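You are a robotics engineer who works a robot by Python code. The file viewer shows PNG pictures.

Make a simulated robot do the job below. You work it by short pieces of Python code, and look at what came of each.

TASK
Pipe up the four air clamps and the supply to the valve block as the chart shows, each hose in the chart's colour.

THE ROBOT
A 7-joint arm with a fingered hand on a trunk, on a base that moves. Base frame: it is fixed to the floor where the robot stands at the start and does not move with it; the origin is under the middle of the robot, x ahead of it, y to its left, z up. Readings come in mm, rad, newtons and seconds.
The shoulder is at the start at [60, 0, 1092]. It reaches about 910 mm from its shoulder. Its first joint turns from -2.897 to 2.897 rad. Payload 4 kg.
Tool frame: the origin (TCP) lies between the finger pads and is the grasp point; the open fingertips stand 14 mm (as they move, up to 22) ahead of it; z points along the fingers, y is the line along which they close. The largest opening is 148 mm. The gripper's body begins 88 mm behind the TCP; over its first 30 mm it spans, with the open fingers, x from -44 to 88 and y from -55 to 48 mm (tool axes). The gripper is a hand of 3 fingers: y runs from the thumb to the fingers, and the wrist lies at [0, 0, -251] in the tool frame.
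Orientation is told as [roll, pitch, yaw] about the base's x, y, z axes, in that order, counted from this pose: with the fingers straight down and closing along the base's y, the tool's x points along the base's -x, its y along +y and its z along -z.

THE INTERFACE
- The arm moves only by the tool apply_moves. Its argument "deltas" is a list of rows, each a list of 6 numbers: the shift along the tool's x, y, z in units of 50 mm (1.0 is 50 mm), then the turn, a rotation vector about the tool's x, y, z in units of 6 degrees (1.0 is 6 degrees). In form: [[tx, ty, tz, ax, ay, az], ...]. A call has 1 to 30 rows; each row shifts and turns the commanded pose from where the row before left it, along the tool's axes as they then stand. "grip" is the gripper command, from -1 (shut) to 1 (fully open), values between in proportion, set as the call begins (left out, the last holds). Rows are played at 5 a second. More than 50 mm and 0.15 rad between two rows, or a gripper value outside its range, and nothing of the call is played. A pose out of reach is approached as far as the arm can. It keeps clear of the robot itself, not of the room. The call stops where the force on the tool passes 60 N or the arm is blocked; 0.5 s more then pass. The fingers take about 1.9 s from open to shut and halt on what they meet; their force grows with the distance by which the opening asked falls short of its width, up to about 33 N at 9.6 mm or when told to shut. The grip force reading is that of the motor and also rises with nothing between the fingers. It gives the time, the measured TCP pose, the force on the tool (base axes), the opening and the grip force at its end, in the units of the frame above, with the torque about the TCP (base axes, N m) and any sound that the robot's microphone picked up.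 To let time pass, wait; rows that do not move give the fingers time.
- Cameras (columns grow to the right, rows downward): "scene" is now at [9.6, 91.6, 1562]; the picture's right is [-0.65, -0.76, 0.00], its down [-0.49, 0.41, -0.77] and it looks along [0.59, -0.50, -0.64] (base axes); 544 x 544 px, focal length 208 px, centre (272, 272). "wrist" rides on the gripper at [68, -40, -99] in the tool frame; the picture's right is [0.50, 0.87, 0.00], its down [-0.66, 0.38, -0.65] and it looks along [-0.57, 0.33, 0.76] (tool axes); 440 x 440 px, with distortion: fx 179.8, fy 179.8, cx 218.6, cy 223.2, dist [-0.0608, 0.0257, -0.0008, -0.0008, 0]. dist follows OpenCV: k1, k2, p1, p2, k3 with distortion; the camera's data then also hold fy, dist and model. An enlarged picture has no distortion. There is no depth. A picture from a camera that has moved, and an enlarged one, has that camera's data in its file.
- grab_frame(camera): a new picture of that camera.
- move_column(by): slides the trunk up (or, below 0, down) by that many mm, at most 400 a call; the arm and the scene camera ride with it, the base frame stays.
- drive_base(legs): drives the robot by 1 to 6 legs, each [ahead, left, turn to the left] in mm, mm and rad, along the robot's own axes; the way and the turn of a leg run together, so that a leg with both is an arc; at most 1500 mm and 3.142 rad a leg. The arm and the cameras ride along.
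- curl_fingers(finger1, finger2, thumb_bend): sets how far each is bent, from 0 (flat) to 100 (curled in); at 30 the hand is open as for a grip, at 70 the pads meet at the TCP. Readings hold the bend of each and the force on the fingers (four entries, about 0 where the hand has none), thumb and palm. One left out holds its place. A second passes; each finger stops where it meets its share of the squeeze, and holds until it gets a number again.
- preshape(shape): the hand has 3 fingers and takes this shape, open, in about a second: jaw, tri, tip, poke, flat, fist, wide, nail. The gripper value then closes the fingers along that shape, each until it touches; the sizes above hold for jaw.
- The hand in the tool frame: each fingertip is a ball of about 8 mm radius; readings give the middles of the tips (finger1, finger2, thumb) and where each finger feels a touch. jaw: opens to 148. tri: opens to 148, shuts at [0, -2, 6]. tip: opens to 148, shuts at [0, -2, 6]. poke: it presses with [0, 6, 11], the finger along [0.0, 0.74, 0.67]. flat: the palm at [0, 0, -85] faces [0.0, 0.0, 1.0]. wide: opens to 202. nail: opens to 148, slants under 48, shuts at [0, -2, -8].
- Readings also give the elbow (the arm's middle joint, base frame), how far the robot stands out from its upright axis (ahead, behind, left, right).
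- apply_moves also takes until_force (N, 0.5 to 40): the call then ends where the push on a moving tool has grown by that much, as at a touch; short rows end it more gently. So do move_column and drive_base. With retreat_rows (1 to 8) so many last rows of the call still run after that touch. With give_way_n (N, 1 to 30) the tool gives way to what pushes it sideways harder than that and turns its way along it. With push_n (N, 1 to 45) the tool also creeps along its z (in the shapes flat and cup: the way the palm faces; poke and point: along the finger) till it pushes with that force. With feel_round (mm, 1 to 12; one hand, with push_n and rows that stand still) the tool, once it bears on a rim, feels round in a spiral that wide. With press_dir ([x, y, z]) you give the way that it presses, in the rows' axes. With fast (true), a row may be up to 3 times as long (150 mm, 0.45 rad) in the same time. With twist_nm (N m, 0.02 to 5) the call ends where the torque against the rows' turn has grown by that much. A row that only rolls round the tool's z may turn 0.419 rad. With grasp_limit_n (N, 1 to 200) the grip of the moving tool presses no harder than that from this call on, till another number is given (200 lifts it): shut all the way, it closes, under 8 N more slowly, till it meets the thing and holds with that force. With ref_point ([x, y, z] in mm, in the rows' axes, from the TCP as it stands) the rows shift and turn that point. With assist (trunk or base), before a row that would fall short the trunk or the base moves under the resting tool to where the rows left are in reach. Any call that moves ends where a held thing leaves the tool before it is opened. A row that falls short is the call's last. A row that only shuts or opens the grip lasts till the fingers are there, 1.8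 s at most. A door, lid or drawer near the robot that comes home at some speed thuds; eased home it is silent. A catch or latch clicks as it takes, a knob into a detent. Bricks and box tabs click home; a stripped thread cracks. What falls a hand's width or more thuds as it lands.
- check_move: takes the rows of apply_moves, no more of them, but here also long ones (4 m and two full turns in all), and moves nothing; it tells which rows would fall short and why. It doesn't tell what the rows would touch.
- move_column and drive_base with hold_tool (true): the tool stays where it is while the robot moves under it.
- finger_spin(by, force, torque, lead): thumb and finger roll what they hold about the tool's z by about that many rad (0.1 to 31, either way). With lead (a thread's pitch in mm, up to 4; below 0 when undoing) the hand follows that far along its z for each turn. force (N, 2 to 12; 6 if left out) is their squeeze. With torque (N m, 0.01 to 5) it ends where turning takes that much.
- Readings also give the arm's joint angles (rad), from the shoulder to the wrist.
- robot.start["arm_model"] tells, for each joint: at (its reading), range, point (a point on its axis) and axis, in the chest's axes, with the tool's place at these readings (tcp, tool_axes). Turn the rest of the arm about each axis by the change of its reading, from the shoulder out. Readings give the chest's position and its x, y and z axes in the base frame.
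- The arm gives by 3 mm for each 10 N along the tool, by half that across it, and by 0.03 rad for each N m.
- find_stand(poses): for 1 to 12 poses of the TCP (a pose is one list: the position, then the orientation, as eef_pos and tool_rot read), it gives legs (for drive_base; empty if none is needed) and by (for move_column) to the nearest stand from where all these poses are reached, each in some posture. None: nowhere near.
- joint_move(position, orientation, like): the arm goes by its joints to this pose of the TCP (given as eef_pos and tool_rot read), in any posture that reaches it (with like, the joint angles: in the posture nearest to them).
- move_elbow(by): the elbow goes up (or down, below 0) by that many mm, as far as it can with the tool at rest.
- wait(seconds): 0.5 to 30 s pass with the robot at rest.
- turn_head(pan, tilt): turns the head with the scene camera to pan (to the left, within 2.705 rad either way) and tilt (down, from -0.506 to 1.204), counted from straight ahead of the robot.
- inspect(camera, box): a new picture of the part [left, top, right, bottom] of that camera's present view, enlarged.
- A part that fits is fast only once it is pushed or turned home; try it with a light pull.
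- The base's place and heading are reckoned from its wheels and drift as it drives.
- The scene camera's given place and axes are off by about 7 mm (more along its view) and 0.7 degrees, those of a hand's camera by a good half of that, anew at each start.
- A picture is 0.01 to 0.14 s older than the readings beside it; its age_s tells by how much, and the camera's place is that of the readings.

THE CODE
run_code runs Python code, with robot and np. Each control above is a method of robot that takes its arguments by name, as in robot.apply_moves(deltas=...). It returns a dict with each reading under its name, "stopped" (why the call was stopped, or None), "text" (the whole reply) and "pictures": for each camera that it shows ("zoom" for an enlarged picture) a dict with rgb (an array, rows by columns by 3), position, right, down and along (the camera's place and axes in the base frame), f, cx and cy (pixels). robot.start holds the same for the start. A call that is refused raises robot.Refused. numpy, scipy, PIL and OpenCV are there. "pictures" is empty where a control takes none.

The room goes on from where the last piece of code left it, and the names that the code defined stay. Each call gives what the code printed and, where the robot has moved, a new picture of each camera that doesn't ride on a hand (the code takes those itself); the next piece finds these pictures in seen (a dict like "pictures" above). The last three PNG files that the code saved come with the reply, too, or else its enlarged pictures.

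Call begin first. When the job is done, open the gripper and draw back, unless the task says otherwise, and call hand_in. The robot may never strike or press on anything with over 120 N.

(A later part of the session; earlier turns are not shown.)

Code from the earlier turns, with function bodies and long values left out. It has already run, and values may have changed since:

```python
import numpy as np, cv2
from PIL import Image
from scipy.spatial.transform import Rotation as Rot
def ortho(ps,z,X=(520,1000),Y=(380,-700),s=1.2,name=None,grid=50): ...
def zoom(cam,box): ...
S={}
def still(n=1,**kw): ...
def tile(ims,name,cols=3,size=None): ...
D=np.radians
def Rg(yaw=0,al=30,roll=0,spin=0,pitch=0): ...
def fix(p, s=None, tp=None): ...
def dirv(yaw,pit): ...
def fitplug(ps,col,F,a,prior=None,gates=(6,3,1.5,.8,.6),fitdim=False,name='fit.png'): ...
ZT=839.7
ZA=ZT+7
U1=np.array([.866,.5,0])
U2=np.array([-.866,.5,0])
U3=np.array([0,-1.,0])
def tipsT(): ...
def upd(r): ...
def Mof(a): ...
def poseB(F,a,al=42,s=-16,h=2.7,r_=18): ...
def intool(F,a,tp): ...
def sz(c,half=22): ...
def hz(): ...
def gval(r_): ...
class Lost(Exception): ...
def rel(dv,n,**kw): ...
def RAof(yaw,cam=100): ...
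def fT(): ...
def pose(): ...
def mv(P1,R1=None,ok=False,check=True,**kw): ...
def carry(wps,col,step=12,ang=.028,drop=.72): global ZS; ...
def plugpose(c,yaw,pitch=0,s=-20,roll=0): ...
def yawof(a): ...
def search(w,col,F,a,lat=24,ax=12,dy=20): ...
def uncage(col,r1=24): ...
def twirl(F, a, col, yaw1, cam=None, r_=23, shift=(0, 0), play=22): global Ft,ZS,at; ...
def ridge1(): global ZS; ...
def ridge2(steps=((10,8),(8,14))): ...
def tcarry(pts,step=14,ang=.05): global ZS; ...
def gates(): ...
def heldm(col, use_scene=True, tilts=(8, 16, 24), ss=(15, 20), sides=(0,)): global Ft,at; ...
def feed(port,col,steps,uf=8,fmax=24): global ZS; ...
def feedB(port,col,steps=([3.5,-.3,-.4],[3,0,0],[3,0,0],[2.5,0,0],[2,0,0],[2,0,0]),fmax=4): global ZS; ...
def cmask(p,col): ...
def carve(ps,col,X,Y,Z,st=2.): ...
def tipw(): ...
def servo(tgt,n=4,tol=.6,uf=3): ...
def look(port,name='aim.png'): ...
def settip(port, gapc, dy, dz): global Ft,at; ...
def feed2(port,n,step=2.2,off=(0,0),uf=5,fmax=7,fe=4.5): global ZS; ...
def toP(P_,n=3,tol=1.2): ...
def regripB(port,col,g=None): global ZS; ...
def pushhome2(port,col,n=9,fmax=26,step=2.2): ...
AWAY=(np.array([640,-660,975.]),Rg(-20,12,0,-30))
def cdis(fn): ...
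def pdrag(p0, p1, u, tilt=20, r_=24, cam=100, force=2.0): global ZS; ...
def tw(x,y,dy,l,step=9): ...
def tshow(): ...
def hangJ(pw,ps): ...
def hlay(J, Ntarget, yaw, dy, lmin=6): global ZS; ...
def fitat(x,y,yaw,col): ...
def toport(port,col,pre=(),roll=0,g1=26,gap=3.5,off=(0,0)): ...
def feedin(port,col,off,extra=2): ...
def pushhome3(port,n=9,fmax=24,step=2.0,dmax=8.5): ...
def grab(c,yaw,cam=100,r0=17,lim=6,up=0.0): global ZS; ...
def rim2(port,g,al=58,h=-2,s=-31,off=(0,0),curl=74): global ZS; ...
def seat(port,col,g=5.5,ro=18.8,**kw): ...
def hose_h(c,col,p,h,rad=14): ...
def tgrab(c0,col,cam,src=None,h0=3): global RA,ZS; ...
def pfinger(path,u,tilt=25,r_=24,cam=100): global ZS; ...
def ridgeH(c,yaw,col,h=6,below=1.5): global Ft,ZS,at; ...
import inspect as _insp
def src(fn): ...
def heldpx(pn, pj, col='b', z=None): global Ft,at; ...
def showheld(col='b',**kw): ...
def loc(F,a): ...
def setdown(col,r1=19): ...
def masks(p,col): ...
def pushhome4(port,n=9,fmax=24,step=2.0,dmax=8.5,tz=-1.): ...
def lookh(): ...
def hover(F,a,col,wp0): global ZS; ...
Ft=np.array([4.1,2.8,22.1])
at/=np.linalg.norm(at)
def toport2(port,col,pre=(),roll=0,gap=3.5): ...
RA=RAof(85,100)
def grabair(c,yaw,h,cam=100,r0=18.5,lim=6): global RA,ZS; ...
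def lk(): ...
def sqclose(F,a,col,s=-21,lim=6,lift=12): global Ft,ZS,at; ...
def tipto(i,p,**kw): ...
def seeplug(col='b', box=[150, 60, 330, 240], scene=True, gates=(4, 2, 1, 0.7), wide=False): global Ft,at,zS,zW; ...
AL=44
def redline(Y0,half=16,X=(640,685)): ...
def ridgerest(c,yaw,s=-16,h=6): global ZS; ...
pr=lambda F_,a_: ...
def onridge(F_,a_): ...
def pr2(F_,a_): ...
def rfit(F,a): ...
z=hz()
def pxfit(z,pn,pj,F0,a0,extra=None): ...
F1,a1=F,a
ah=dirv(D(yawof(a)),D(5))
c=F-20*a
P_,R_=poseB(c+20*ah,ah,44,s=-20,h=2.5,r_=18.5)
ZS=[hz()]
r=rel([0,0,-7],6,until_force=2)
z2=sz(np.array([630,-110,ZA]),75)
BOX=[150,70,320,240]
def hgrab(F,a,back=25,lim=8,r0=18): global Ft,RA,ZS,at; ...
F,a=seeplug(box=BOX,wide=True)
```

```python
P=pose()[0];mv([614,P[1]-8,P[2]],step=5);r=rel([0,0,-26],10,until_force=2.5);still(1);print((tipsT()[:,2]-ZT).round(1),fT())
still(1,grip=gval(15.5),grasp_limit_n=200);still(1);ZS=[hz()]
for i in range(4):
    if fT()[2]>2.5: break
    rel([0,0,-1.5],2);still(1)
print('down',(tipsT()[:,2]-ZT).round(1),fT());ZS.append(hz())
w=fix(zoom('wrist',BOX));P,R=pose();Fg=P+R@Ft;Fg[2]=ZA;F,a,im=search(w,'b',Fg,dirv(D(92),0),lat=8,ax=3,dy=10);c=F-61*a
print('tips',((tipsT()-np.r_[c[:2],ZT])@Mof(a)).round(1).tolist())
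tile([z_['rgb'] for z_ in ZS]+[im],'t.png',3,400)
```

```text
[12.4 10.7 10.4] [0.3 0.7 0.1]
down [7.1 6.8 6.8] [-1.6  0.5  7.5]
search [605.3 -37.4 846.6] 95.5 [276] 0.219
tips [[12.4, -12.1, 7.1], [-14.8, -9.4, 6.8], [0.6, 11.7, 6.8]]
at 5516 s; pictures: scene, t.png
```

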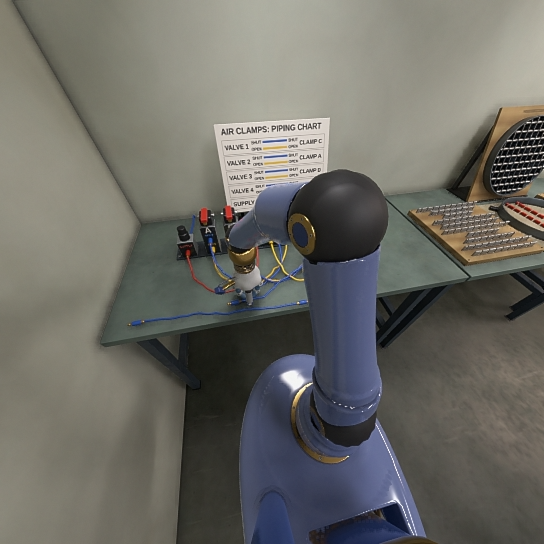

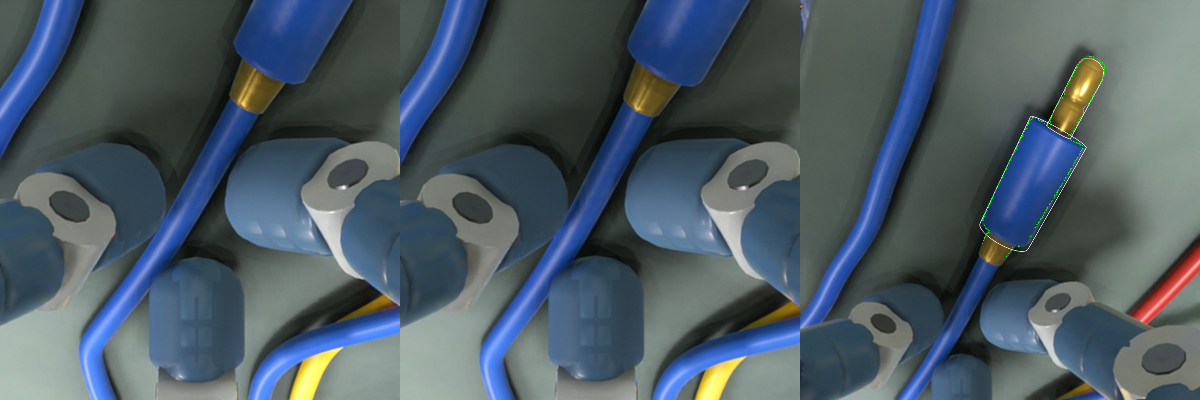

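```python
rel([0,0,1.2],1);still(1);print((tipsT()[:,2]-ZT).round(1),fT())
still(1,grip=-1,grasp_limit_n=9);still(2);print(S['bend'],S['finger forces'],S['grasp_force'],(tipsT()[:,2]-ZT).round(1),fT());ZS=[hz()]
Ft,at=intool(F,a,pose());rel([0,0,26],6);still(1);ZS.append(hz());tile([z_['rgb'] for z_ in ZS],'t.png',2,400)
F,a=seeplug(box=BOX,wide=True);print(S['finger forces'],S['touch'] if 'touch' in S else None,np.array(S['fingertips']))
```

```text
[7.3 7.3 7. ] [-0.7  0.5  2.9]
[68.0, 67.0, 70.0] [0.1, 4.6, 0.1, 0.0, 3.3, 0.0] 8.5 [11.   9.5 10.6] [-1.5 -1.7  7.9]
F [600.6 -44.9 849.1] yaw 101.3 pitch -32.3 [166, 114] 0.159 Ft [ 52.6 -15.3  30.5] [ 0.825 -0.173  0.539] [68.0, 67.0, 70.0] 9.2
[0.0, 0.0, 0.0, 0.1, 0.1, 0.0] None [[ 9.   5.6  7.3]
 [-8.9  6.4  8.2]
 [ 0.9 -7.2  7.6]]
at 5521 s; pictures: scene, t.png, fit.png
```

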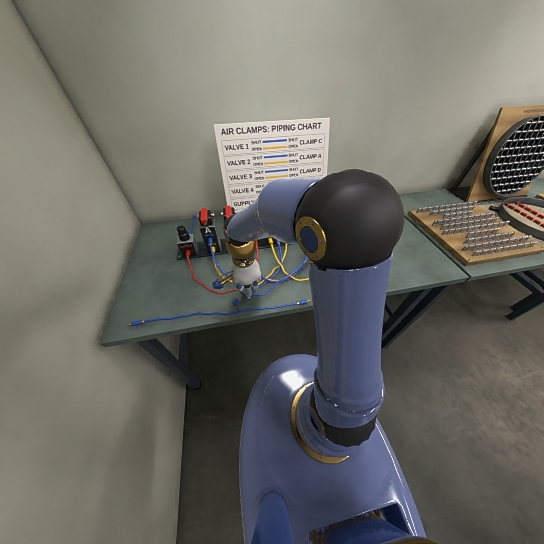

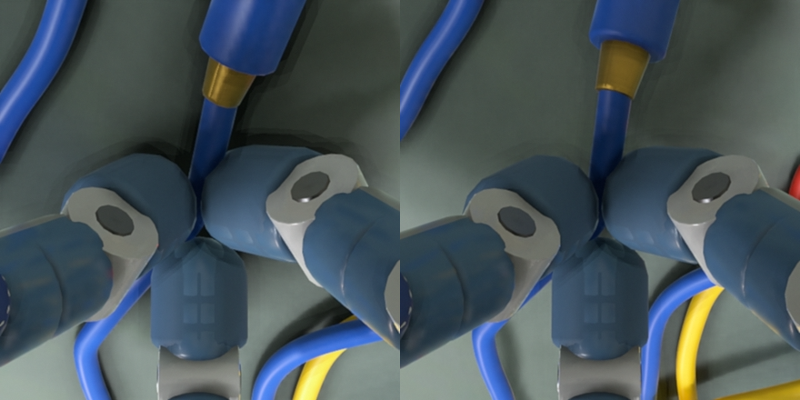

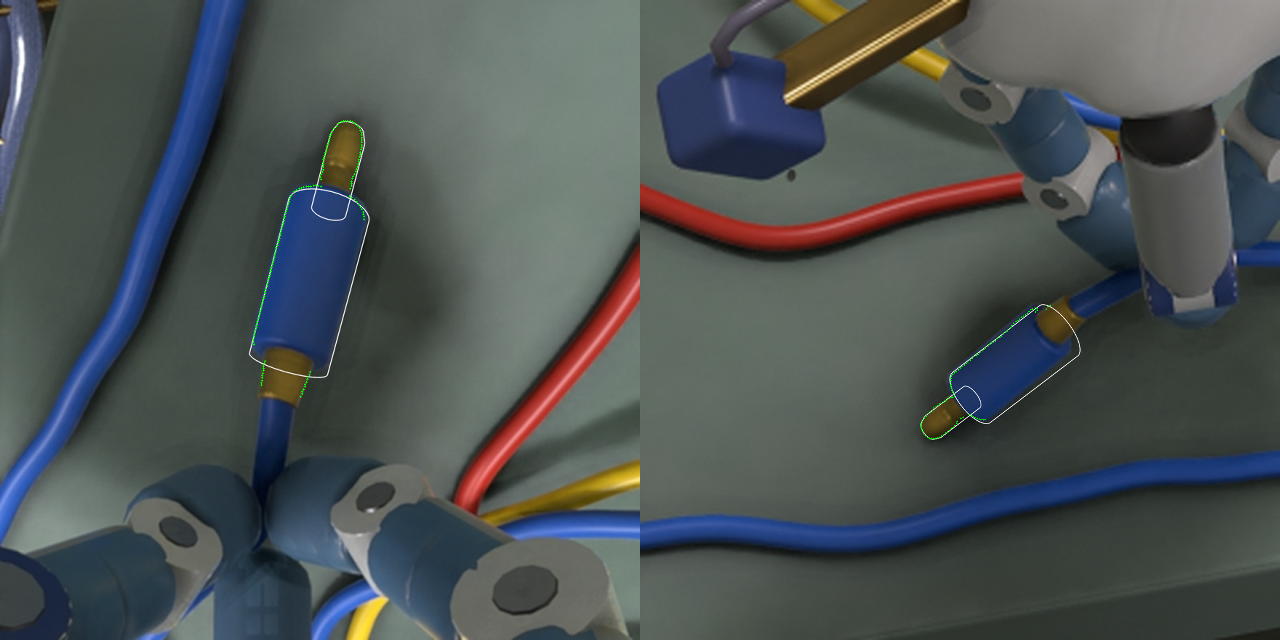

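```python
ZS=[]
tw(622,-92,-6,66,5);still(2)
zS=sz(pose()[0]+[0,22,-35],40);zW=fix(zoom('wrist',[150,100,300,250]))
tile([np.asarray(zW['rgb']).astype(np.uint8),np.asarray(zS['rgb']).astype(np.uint8)],'o.png',2,544)
```

```text
[622 -92  -6  66] [ 0.4 -1.2  0. ] 9.2
at 5524 s; pictures: scene, o.png
```

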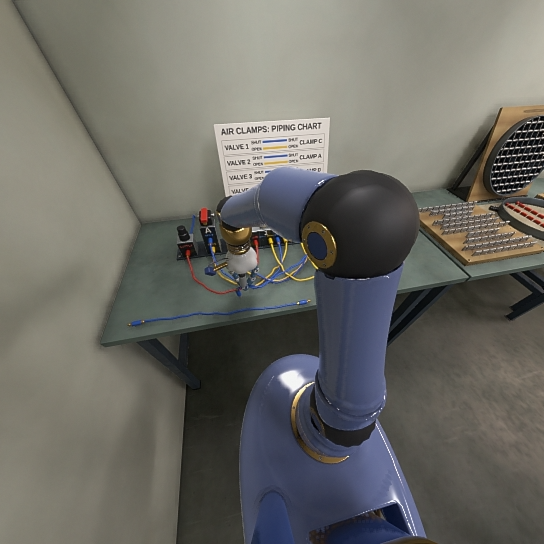

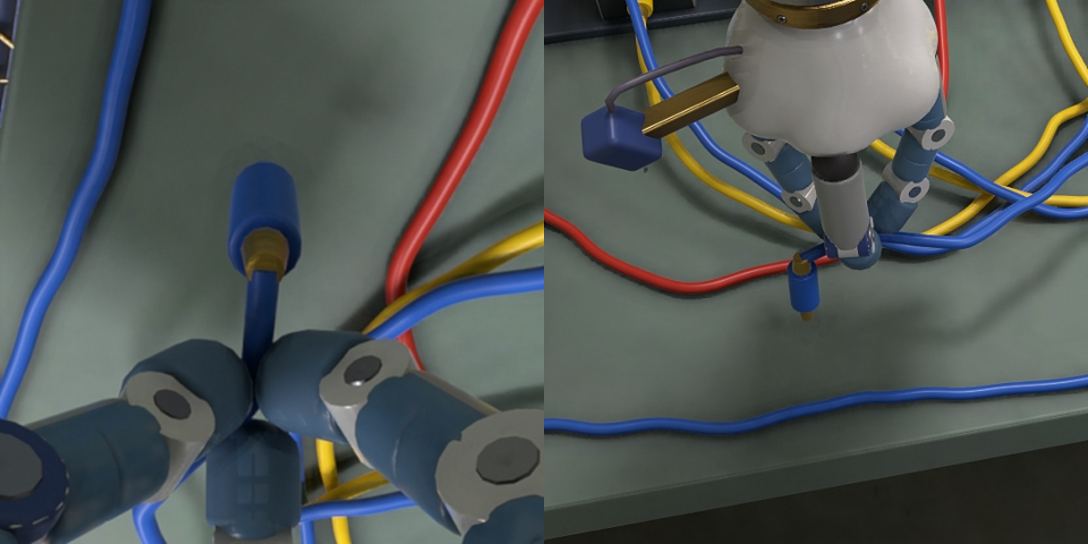

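```python
J=hangJ((263,272),(263,317))
hlay(J,(647,-52),52,-12,lmin=5)
tshow();mv([620,-200,975]);mv([630,-380,1000],Rg(30,15,0,-30));mv(*AWAY)
z2=sz(np.array([630,-110,ZA]),75);ortho([z2],ZA,(550,720),(20,-240),4,'o.png')
```

```text
joint [611.5 -61.7 915.4] [-0.3 -0.7  0.9 -1.5] [-9.5 29.6 -6.8] nipple height 25.7
[656.5 -81.6 -12.   48.8] [-0.9  0.4  0.3] 8.5
[656.5 -81.6 -12.   39.3] [ 0.4 -0.5  0.2] 9.5
[644.2 -97.3 -12.   34.9] [0.2 0.7 0. ] 9.4
[ 636.  -107.8  -12.    25.5] [-0.9  1.4 -0.7] 9.2
[ 630.2 -115.2  -12.    12.1] [-0.5 -0.1 -0.3] 8.9
[ 627.6 -118.5  -12.     5. ] [-1.   1.5 -0.5] 9.2
at 5543 s; pictures: scene, t.png, o.png
```

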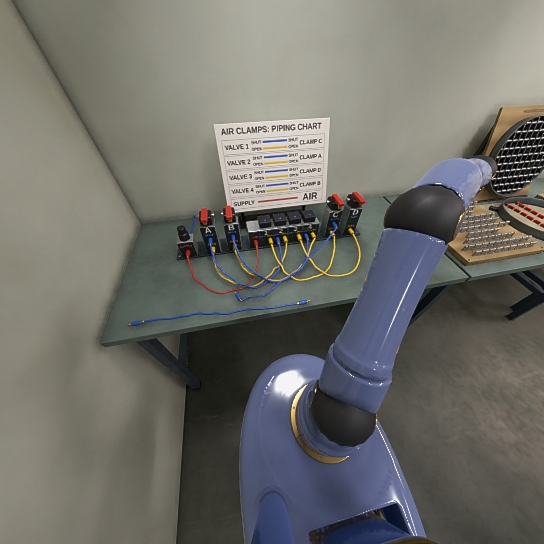

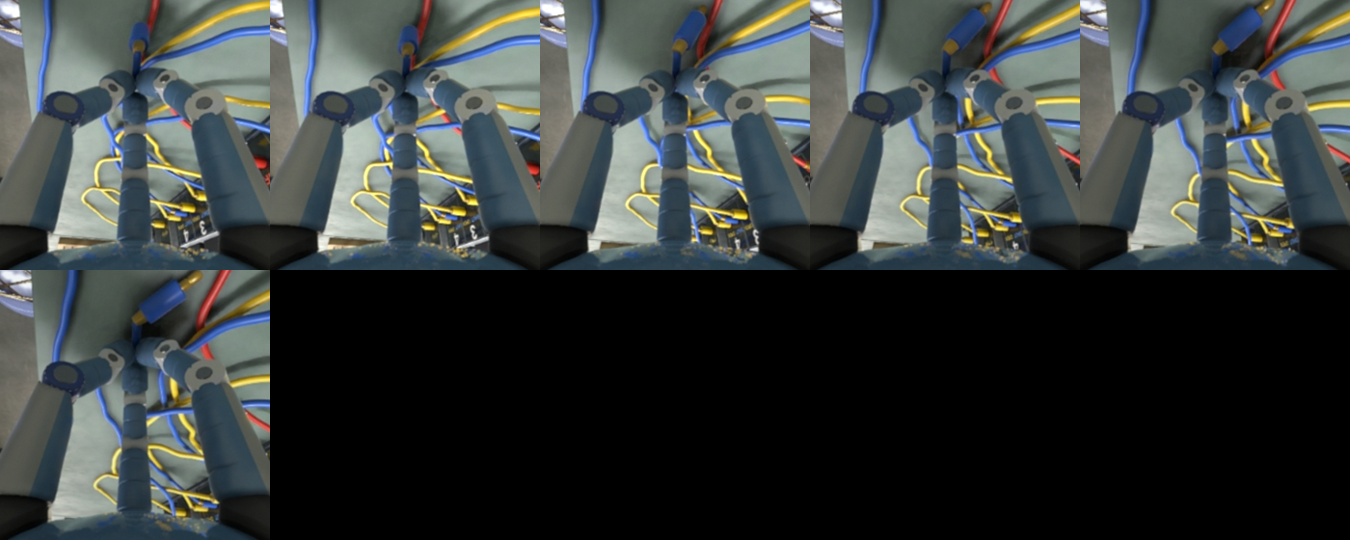

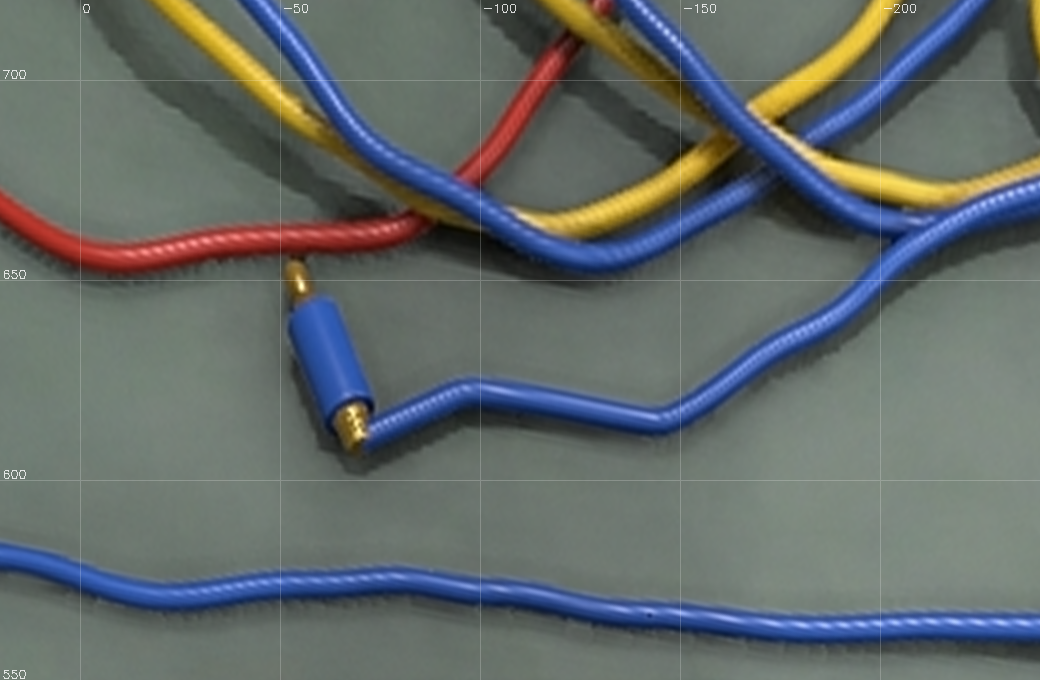

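```python
F,a=fitat(642,-56,21,'b');J=F-36*a
path=[J[:2]+33*np.array([np.cos(D(t)),np.sin(D(t))]) for t in (-14,0,15,31)]
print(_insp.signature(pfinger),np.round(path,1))
mv([630,-380,985],RAof(90,100))
pfinger(path,(0,-1))
mv([620,-200,975]);mv([630,-380,1000],Rg(30,15,0,-30));mv(*AWAY)
z2=sz(np.array([630,-110,ZA]),75);ortho([z2],ZA,(550,720),(20,-240),4,'o.png')
```

```text
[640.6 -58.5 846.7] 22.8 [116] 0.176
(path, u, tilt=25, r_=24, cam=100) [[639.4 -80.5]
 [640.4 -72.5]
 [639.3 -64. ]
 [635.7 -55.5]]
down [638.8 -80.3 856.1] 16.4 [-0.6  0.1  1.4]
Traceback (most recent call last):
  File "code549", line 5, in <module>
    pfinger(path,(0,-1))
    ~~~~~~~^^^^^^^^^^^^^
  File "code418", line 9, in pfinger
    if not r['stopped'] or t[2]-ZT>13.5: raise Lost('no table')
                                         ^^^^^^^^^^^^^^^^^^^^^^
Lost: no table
at 5553 s; pictures: scene, 9526_zoom.png, 9536_zoom.png, 9538_zoom.png
```

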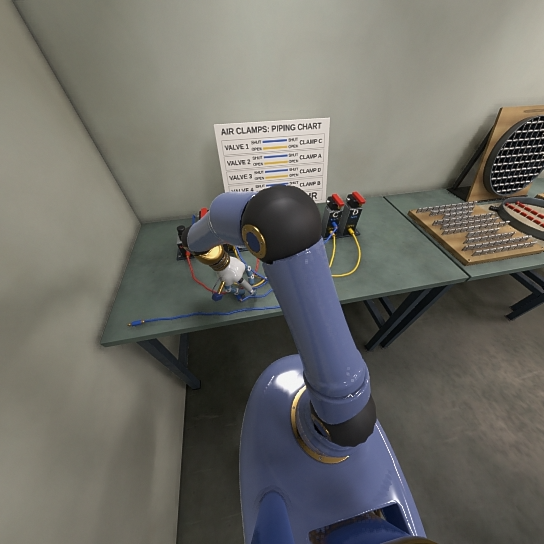

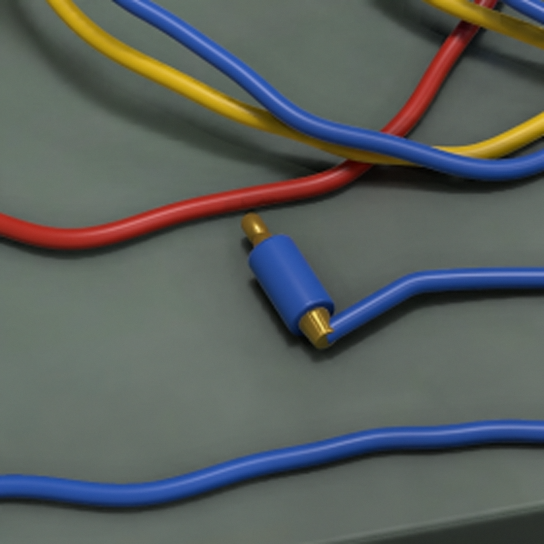

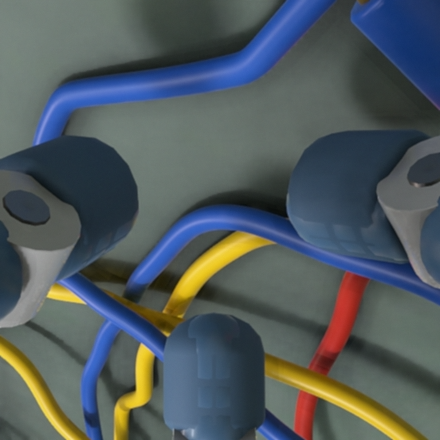

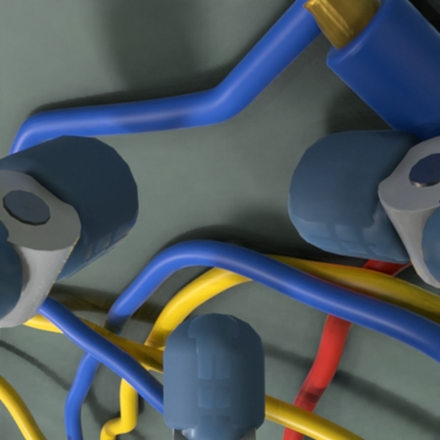

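```python
rel([0,-4,45],6);mv([640,-80,945],RAof(90,100))
pfinger(path,(-0.2,1),tilt=28)
mv([620,-200,975]);mv([630,-380,1000],Rg(30,15,0,-30));mv(*AWAY)
z2=sz(np.array([630,-110,ZA]),75);ortho([z2],ZA,(550,720),(20,-240),4,'o.png')
```

```text
down [639.7 -79.3 847.1] 7.4 [-0.1 -1.1 -0.5]
Traceback (most recent call last):
  File "code550", line 2, in <module>
    pfinger(path,(-0.2,1),tilt=28)
    ~~~~~~~^^^^^^^^^^^^^^^^^^^^^^^
  File "code418", line 9, in pfinger
    if not r['stopped'] or t[2]-ZT>13.5: raise Lost('no table')
                                         ^^^^^^^^^^^^^^^^^^^^^^
Lost: no table
at 5562 s; pictures: scene, 9550_zoom.png, 9552_zoom.png
```

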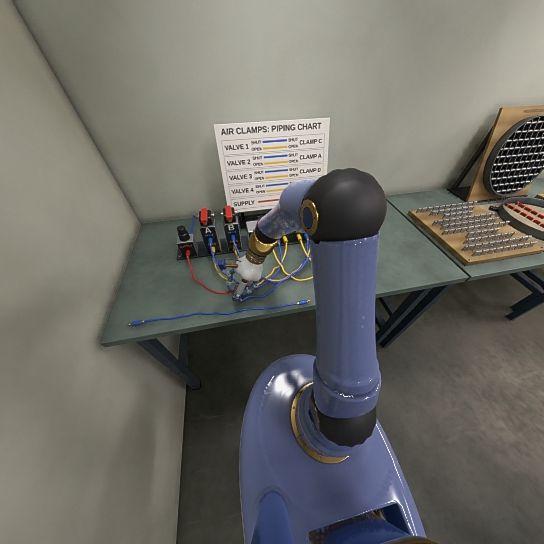

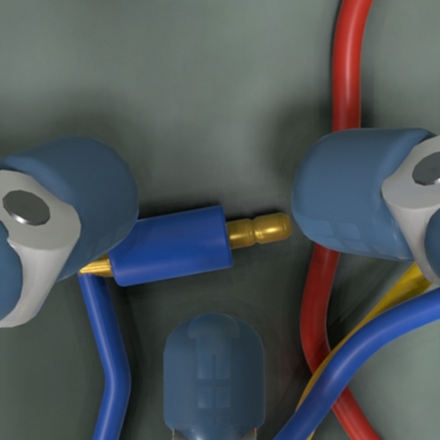

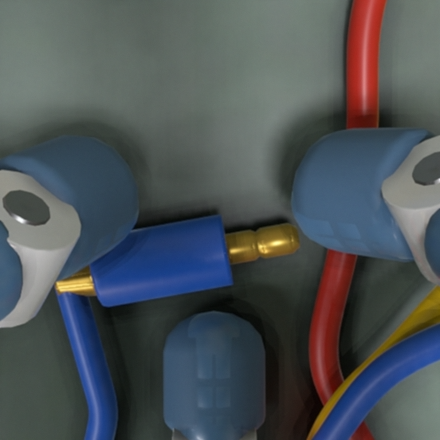

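```python
ZS=[];i=int(tipsT()[:,2].argmin());rel([0,0,1.5],1)
for p in path[1:]:
    r=tipto(i,[p[0],p[1],ZT+9.5],step=3,until_force=3);ZS.append(hz());print(tipsT()[i].round(1),fT())
    if r['stopped']: break
rel([1.5,-2.5,3],1);rel([0,0,40],5);ZS.append(hz());tile([z_['rgb'] for z_ in ZS],'t.png',4,300)
mv([620,-200,975],RAof(90,100));mv([630,-380,1000],Rg(30,15,0,-30));mv(*AWAY)
z2=sz(np.array([630,-110,ZA]),75);ortho([z2],ZA,(550,720),(20,-240),4,'o.png')
```

```text
[639.8 -72.7 849.5] [-0.5  1.3  0.1]
[639.8 -63.1 849.2] [0. 0. 0.]
[634.9 -54.7 849.8] [-0.2  0.3  0.8]
at 5573 s; pictures: scene, t.png, o.png
```

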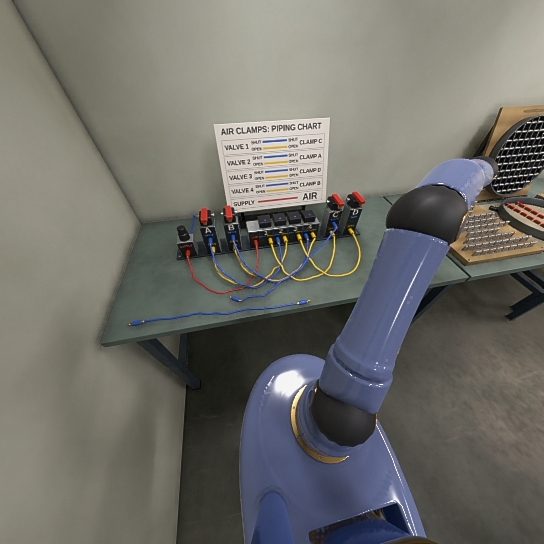

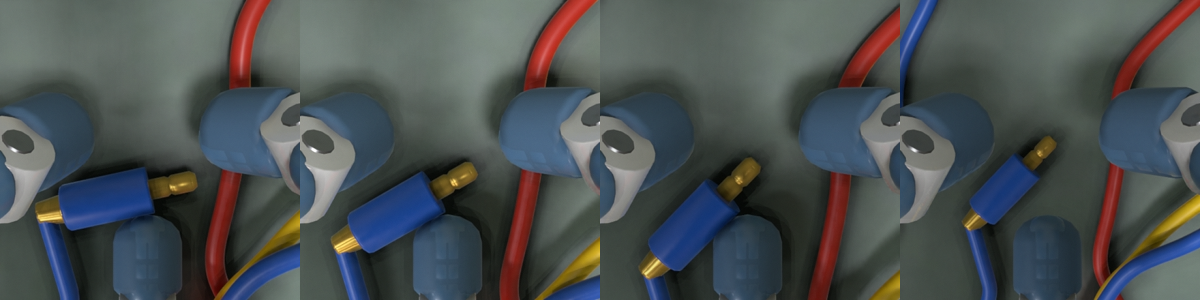

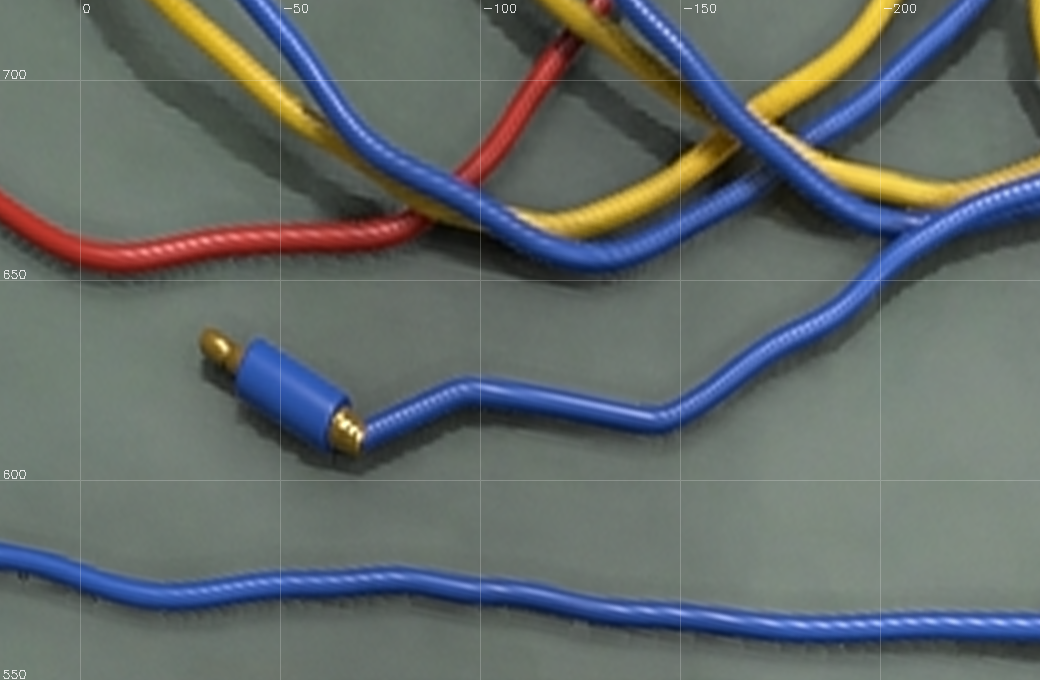

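```python
def sqclose(F,a,col,s=-21,lim=6,lift=12):
    global ZS,Ft,at
    P_,R_=poseB(F,a,AL,s=s,h=2,r_=17.3);R_=Rot.from_rotvec(a*D(2.0)).as_matrix()@R_
    mv(P_+[0,0,5],R_,step=2.5,ang=.03,until_force=3);toP(P_+[0,0,3.5],tol=.7);still(1,grip=gval(17.3));still(1);print('over',loc(F,a))
    for i in range(9):
        e=P_-pose()[0];rel([np.clip(e[0]*.5,-.8,.8),np.clip(e[1]*.5,-.8,.8),-1.3],2);still(1);ff=S['finger forces']
        if max(ff[1],ff[4])>.7 or fT()[2]>2.2 or min(ff[1],ff[4])>.3: break
    print('down',i,(pose()[0]-P_).round(1),S['finger forces'],loc(F,a),fT());ZS=[hz()]
    still(1,grip=gval(15.6),grasp_limit_n=3);still(1);rel([0,0,-1.6],2);still(1);print('half',S['finger forces'],loc(F,a),fT());ZS.append(hz())
    still(1,grip=gval(14),grasp_limit_n=3);still(1);print('closed',S['finger forces'],loc(F,a),fT())
    rel([0,0,-2.5],3,until_force=2.5);still(1);print('pressed',S['finger forces'],loc(F,a),fT());ZS.append(hz());Ft,at=intool(F,a,pose())
    rel([0,0,lift+3],5);still(1);ZS.append(hz());print('up',S['finger forces'],S['bend'])
    if S['finger forces'][1]>.5: still(1,grip=gval(12),grasp_limit_n=lim);still(2)
    print('held',S['finger forces'],S['bend']);ZS.append(hz());tile([z_['rgb'][120:400,60:340] for z_ in ZS],'t.png',5,270)
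    if S['finger forces'][1]<.5: raise Lost('not lifted')
o=ortho([z2],ZT+3,(645,680),(-30,-60),4,grid=0).astype(float);m=(o[...,0]>1.6*o[...,1])&(o[...,0]>90);rr,cc=np.nonzero(m);pts=np.c_[680-rr/4,-30-cc/4];k=np.polyfit(pts[:,1],pts[:,0],1);print('red X at -48',np.polyval(k,-48).round(1),np.degrees(np.arctan2(1,k[0])).round(1))
F,a=fitat(628,-41,55,'b');Fs=F.copy();AL=44
r=hover(F,a,'b',[([650,-330,1000],Rg(30,18,0,-30)),([640,-110,965],Rg(52,32,0,-30))]);F,a=r
RED=np.array([np.polyval(k,-48),-48.])+(F-Fs)[:2];print(RED)
still(1,grip=gval(19))
sqclose(F,a,'b');showheld('b',gates=(3,1.5,.8,.6),sa=.15)
```

```text
red X at -48 663.8 93.9
[627.8 -42.5 846.7] 55.9 [143] 0.16
44 every row is in reach
[-0.07, 0.138, 0.038, 2.503, 1.672, 0.55, -1.346]
refit [-0.8  0.3 -0. ] [0.547 0.837 0.001] [165] 0.161
[[1.2, -0.8, 38.6], [-21.8, -18.5, 16.7], [-21.2, 16.3, 16.1]]
[662.989 -47.706]
over [[-7.8, -1.1, 20.9], [-21.7, -11.4, 7.4], [-22.0, 10.8, 7.4]]
down 1 [-0.6 -1.2  1. ] [0.0, 0.9, 0.1, 0.0, 1.0, 0.1] [[-5.7, -0.0, 19.6], [-21.9, -12.9, 3.3], [-21.6, 14.2, 3.6]] [-0.7 -0.1  0.3]
half [0.1, 1.2, 0.0, 0.1, 4.6, 0.0] [[-4.0, 0.4, 17.7], [-19.6, -12.9, 1.7], [-19.6, 13.9, 3.4]] [-0.4 -0.7  4.2]
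closed [0.1, 2.9, 0.0, 0.0, 5.5, 0.0] [[-8.3, 0.5, 16.2], [-19.3, -12.7, 2.5], [-19.4, 12.9, 2.2]] [-1.1 -0.2  2.3]
pressed [0.1, 2.9, 0.0, 0.0, 5.5, 0.1] [[-9.9, 0.7, 16.2], [-20.9, -12.6, 2.5], [-21.1, 11.8, 2.9]] [-1.6  0.4  3.5]
up [0.0, 3.0, 0.0, 0.0, 2.8, 0.0] [70.0, 66.0, 66.0]
held [0.0, 2.5, 0.0, 0.0, 2.5, 0.0] [70.0, 66.0, 66.0]
contacts s [-20.9 -20.3] Ft [ 5.3  1.7 22.7] axis [0.982 0.11  0.15 ] tilt to z 46.1 [98] 0.127
F [624.  -39.9 860.1] yaw 63.3 pitch -0.1 [[-9.5, -0.7, 17.9], [-21.6, -11.8, 3.0], [-18.4, 13.2, 3.8]] [0.0, 2.5, 0.0, 0.0, 2.5, 0.0]
at 5598 s; pictures: scene, fit.png, t.png, o.png
```

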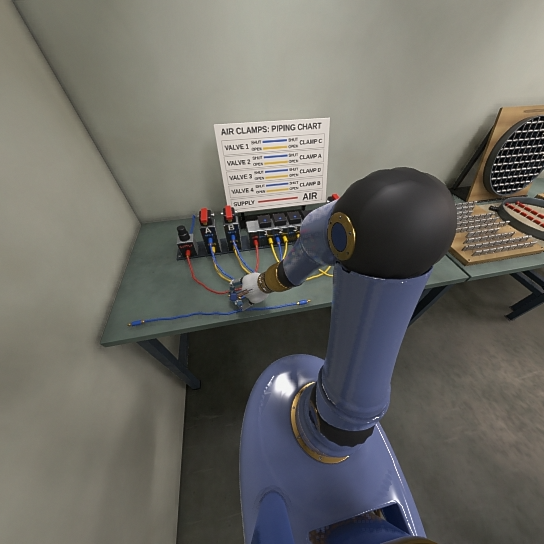

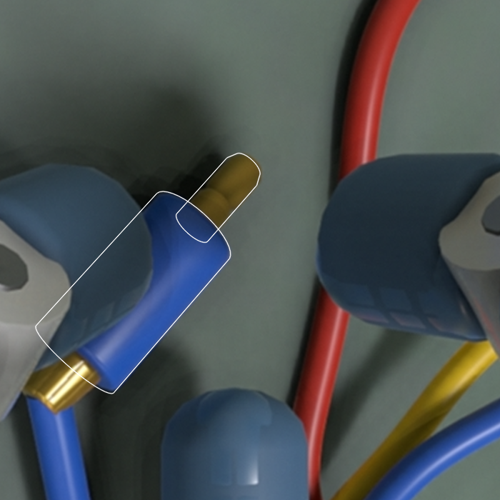

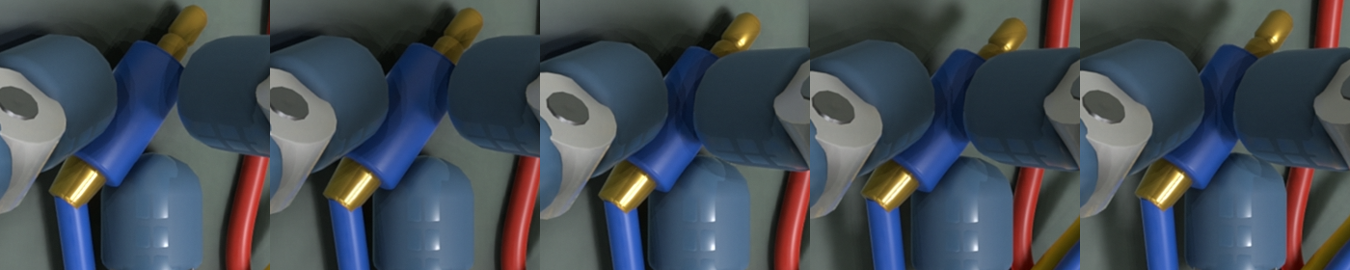

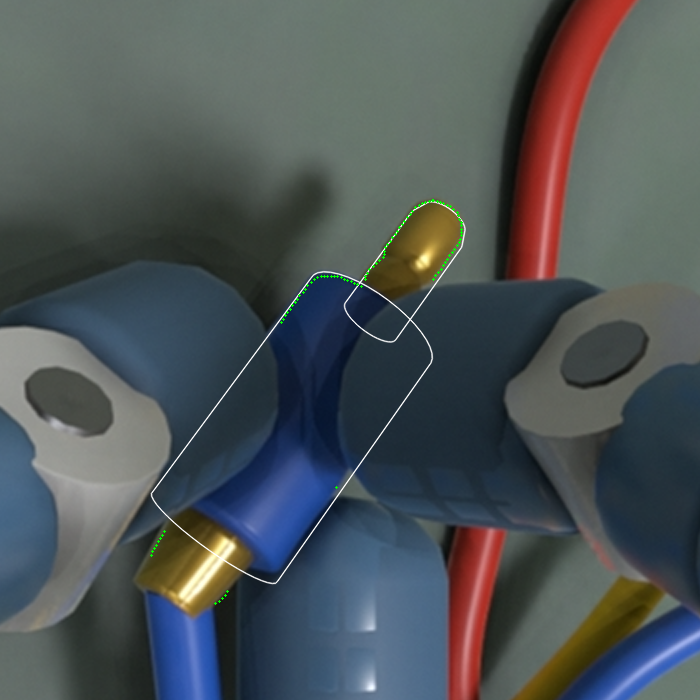

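```python
carry([plugpose((640,-54,ZA+15),61)],'b',step=4,ang=.03,drop=.5)
showheld('b',gates=(2,1.5,.8,.6),sa=.1)
ridgerest(RED,60,s=-18.5)
P,R=pose();Fw=P+R@Ft;aw=R@at;print(Fw.round(1),aw.round(3),loc(Fw,aw),(tipsT()[:,2]-ZA).round(1))
tile([z_['rgb'][90:410,40:360] for z_ in ZS],'t.png',3,330)
```

```text
[640. -55. 874.] 2.95 0.0 [70.0, 66.0, 66.0] [-0.072, 0.19, 0.04, 2.433, 1.665, 0.548, -1.311]
contacts s [-22.7 -21.7] Ft [ 4.4  2.2 25. ] axis [0.996 0.043 0.082] tilt to z 41.8 [95] 0.151
F [652.1 -37.3 859.9] yaw 57.0 pitch -3.8 [[-12.0, 0.2, 19.1], [-22.4, -12.2, 3.9], [-20.8, 13.1, 3.9]] [0.0, 2.9, 0.1, 0.0, 3.0, 0.0]
rest [663.1 -48.5 851.2] 4.5 True [-0.3  0.2  1. ] [0.4, 3.1, 0.0, 0.0, 3.3, 0.0]
[672.4 -32.5 851.1] [ 0.502  0.865 -0.005] [[-13.5, 1.4, 16.1], [-22.0, -12.3, 5.8], [-21.4, 12.7, 3.3]] [20.5 10.3  7.8]
at 5604 s; pictures: scene, o.png, t.png
```

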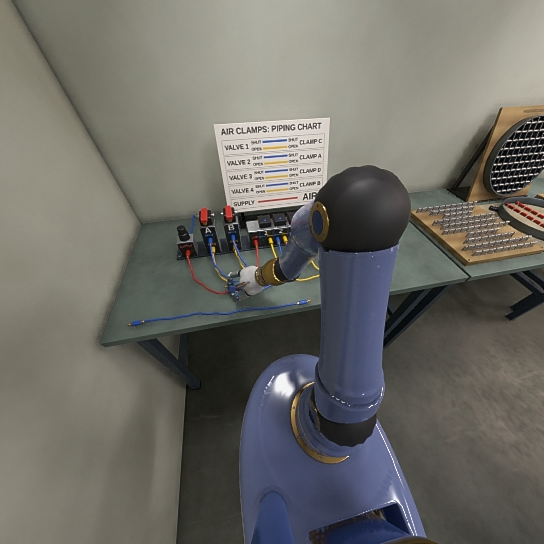

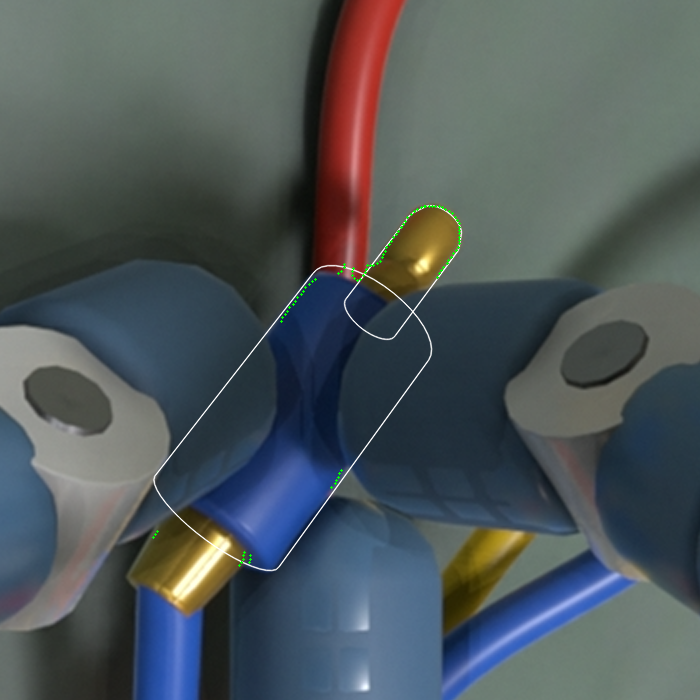

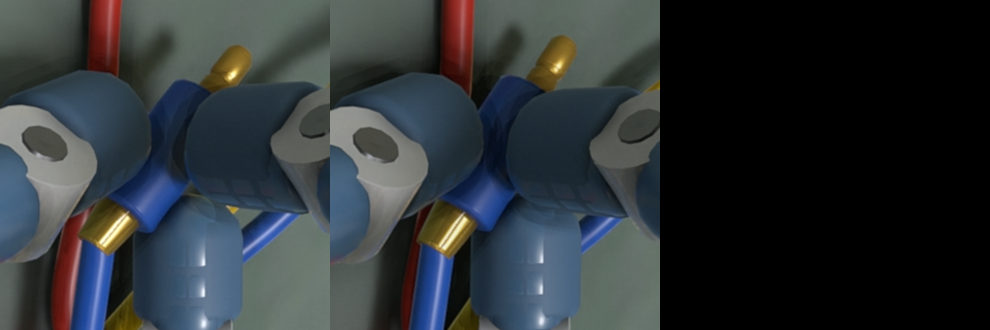

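```python
upd(robot.curl_fingers(finger1=67));print(S['finger forces'],S['bend']);ZS=[hz()]
for i in range(5):
    rel([0,0,-1.5],2);still(1);ZS.append(hz());tz=(tipsT()[:,2]-ZA);print(tz.round(1),fT(),S['finger forces'],S['bend'])
    if tz[1:].mean()<5.3 or fT()[2]>8: break
tile([z_['rgb'][90:410,40:360] for z_ in ZS],'t.png',3,330)
```

```text
[0.0, 3.2, 0.1, 0.0, 3.3, 0.1] [67.0, 68.0, 67.0]
[22.2  9.1  6.6] [ 0.7 -0.6  2.5] [0.0, 3.6, 0.0, 0.0, 3.8, 0.1] [67.0, 68.0, 67.0]
[22.4 11.   6.8] [-0.2 -1.   3.9] [0.0, 3.9, 0.1, 0.1, 4.2, 0.0] [67.0, 68.0, 67.0]
[20.7 11.7  5.1] [-0.1 -1.2  3.8] [0.0, 5.0, 0.0, 0.1, 2.8, 0.0] [67.0, 69.0, 67.0]
[18.9 10.4  4.3] [ 1.  -1.6  6.8] [0.0, 6.0, 0.0, 0.0, 2.1, 0.1] [67.0, 69.0, 67.0]
[18.   9.4  3.3] [-0.2 -1.4  8.3] [0.0, 6.5, 0.0, 0.0, 2.2, 0.0] [67.0, 69.0, 67.0]
at 5611 s; pictures: scene, t.png
```

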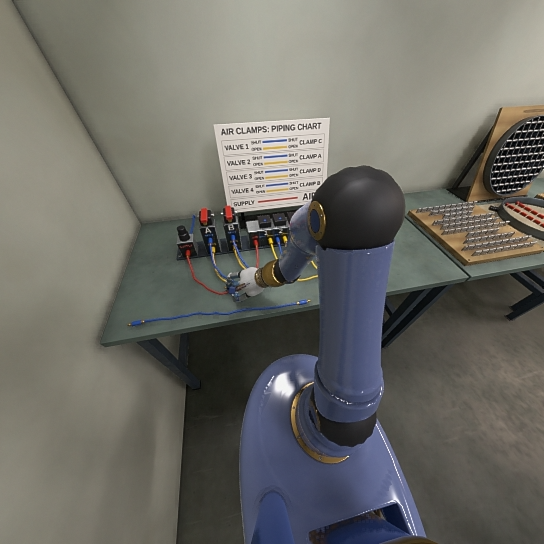

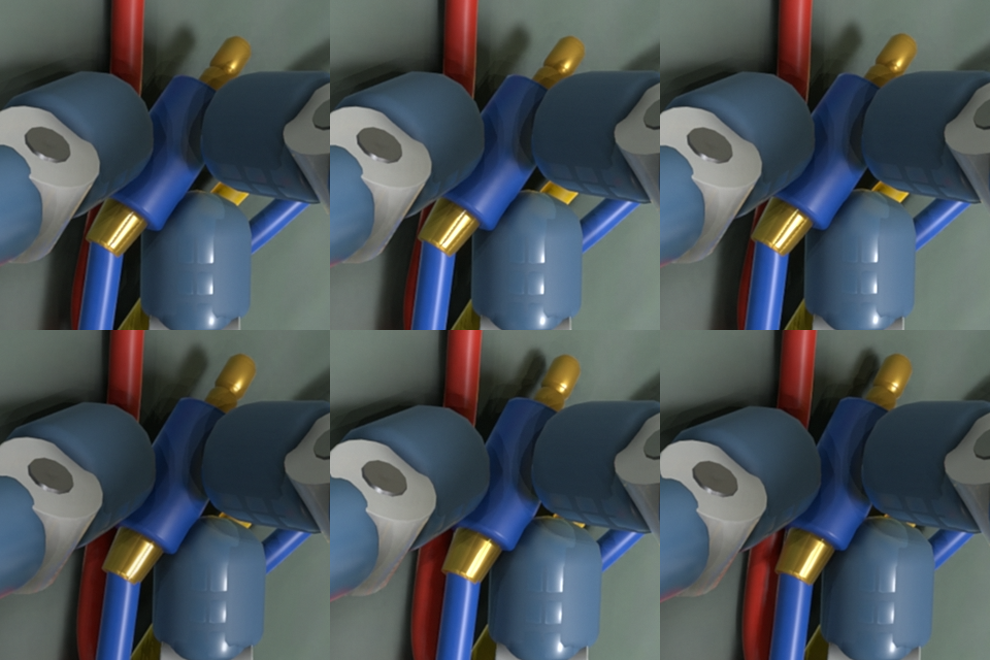

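```python
rel([0,0,2.5],2);still(1);print((tipsT()[:,2]-ZA).round(1),fT(),S['finger forces']);ZS=[hz()]
upd(robot.curl_fingers(finger1=66,finger2=66,thumb_bend=65));print((tipsT()[:,2]-ZA).round(1),fT(),S['finger forces'],S['bend']);z=hz();ZS.append(z)
zS=sz(np.array([665,-42,ZA+5]),20)
tile([ZS[0]['rgb'][30:380,50:400],z['rgb'][30:380,50:400]],'o.png',2,700);Image.fromarray(np.asarray(zS['rgb']).astype(np.uint8)).save('t.png')
```

```text
[19.8 11.3  5.3] [ 0.4 -0.   3.9] [0.1, 4.8, 0.1, 0.0, 1.8, 0.0]
[21.6 12.4  4.5] [-0.1  0.3  5.5] [0.0, 0.8, 0.1, 0.0, 2.5, 0.0] [66.0, 69.0, 66.0]
at 5614 s; pictures: scene, o.png, t.png
```

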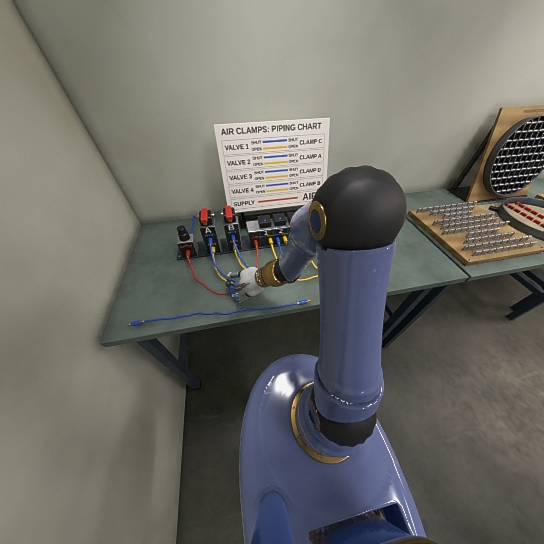

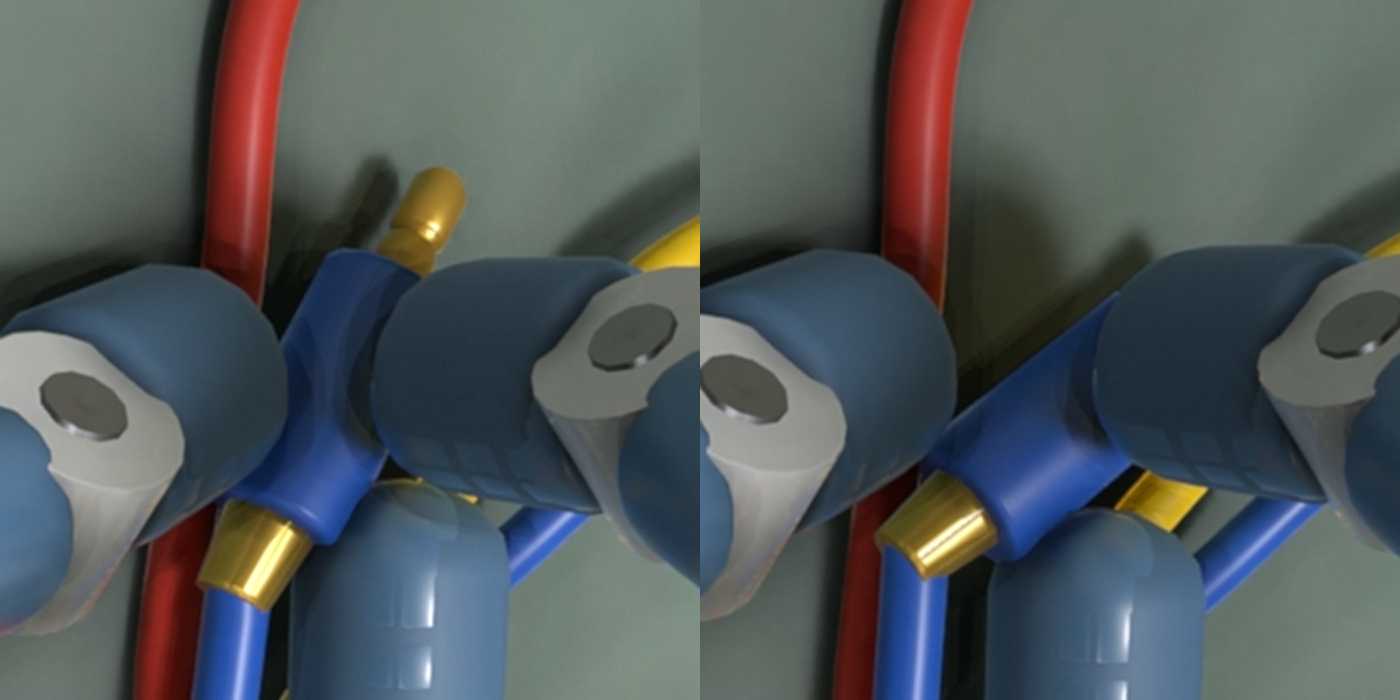

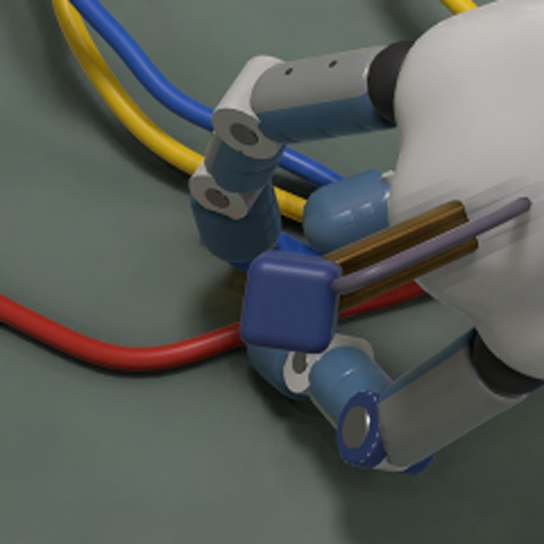

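```python
rel([0,0,3],2);still(1,grip=gval(19.5),grasp_limit_n=200);still(1);rel([0,-3,22],4);still(1);z=hz();Image.fromarray(np.asarray(z['rgb']).astype(np.uint8)).save('t.png')
rel([0,-10,35],5);mv([630,-200,975],Rg(55,30,0,-30));mv([630,-380,1000],Rg(30,15,0,-30));mv(*AWAY)
z2=sz(np.array([650,-80,ZA]),55); ortho([z2],ZA,(570,730),(10,-170),5,'o.png')
```

```text
at 5624 s; pictures: scene, t.png, o.png
```

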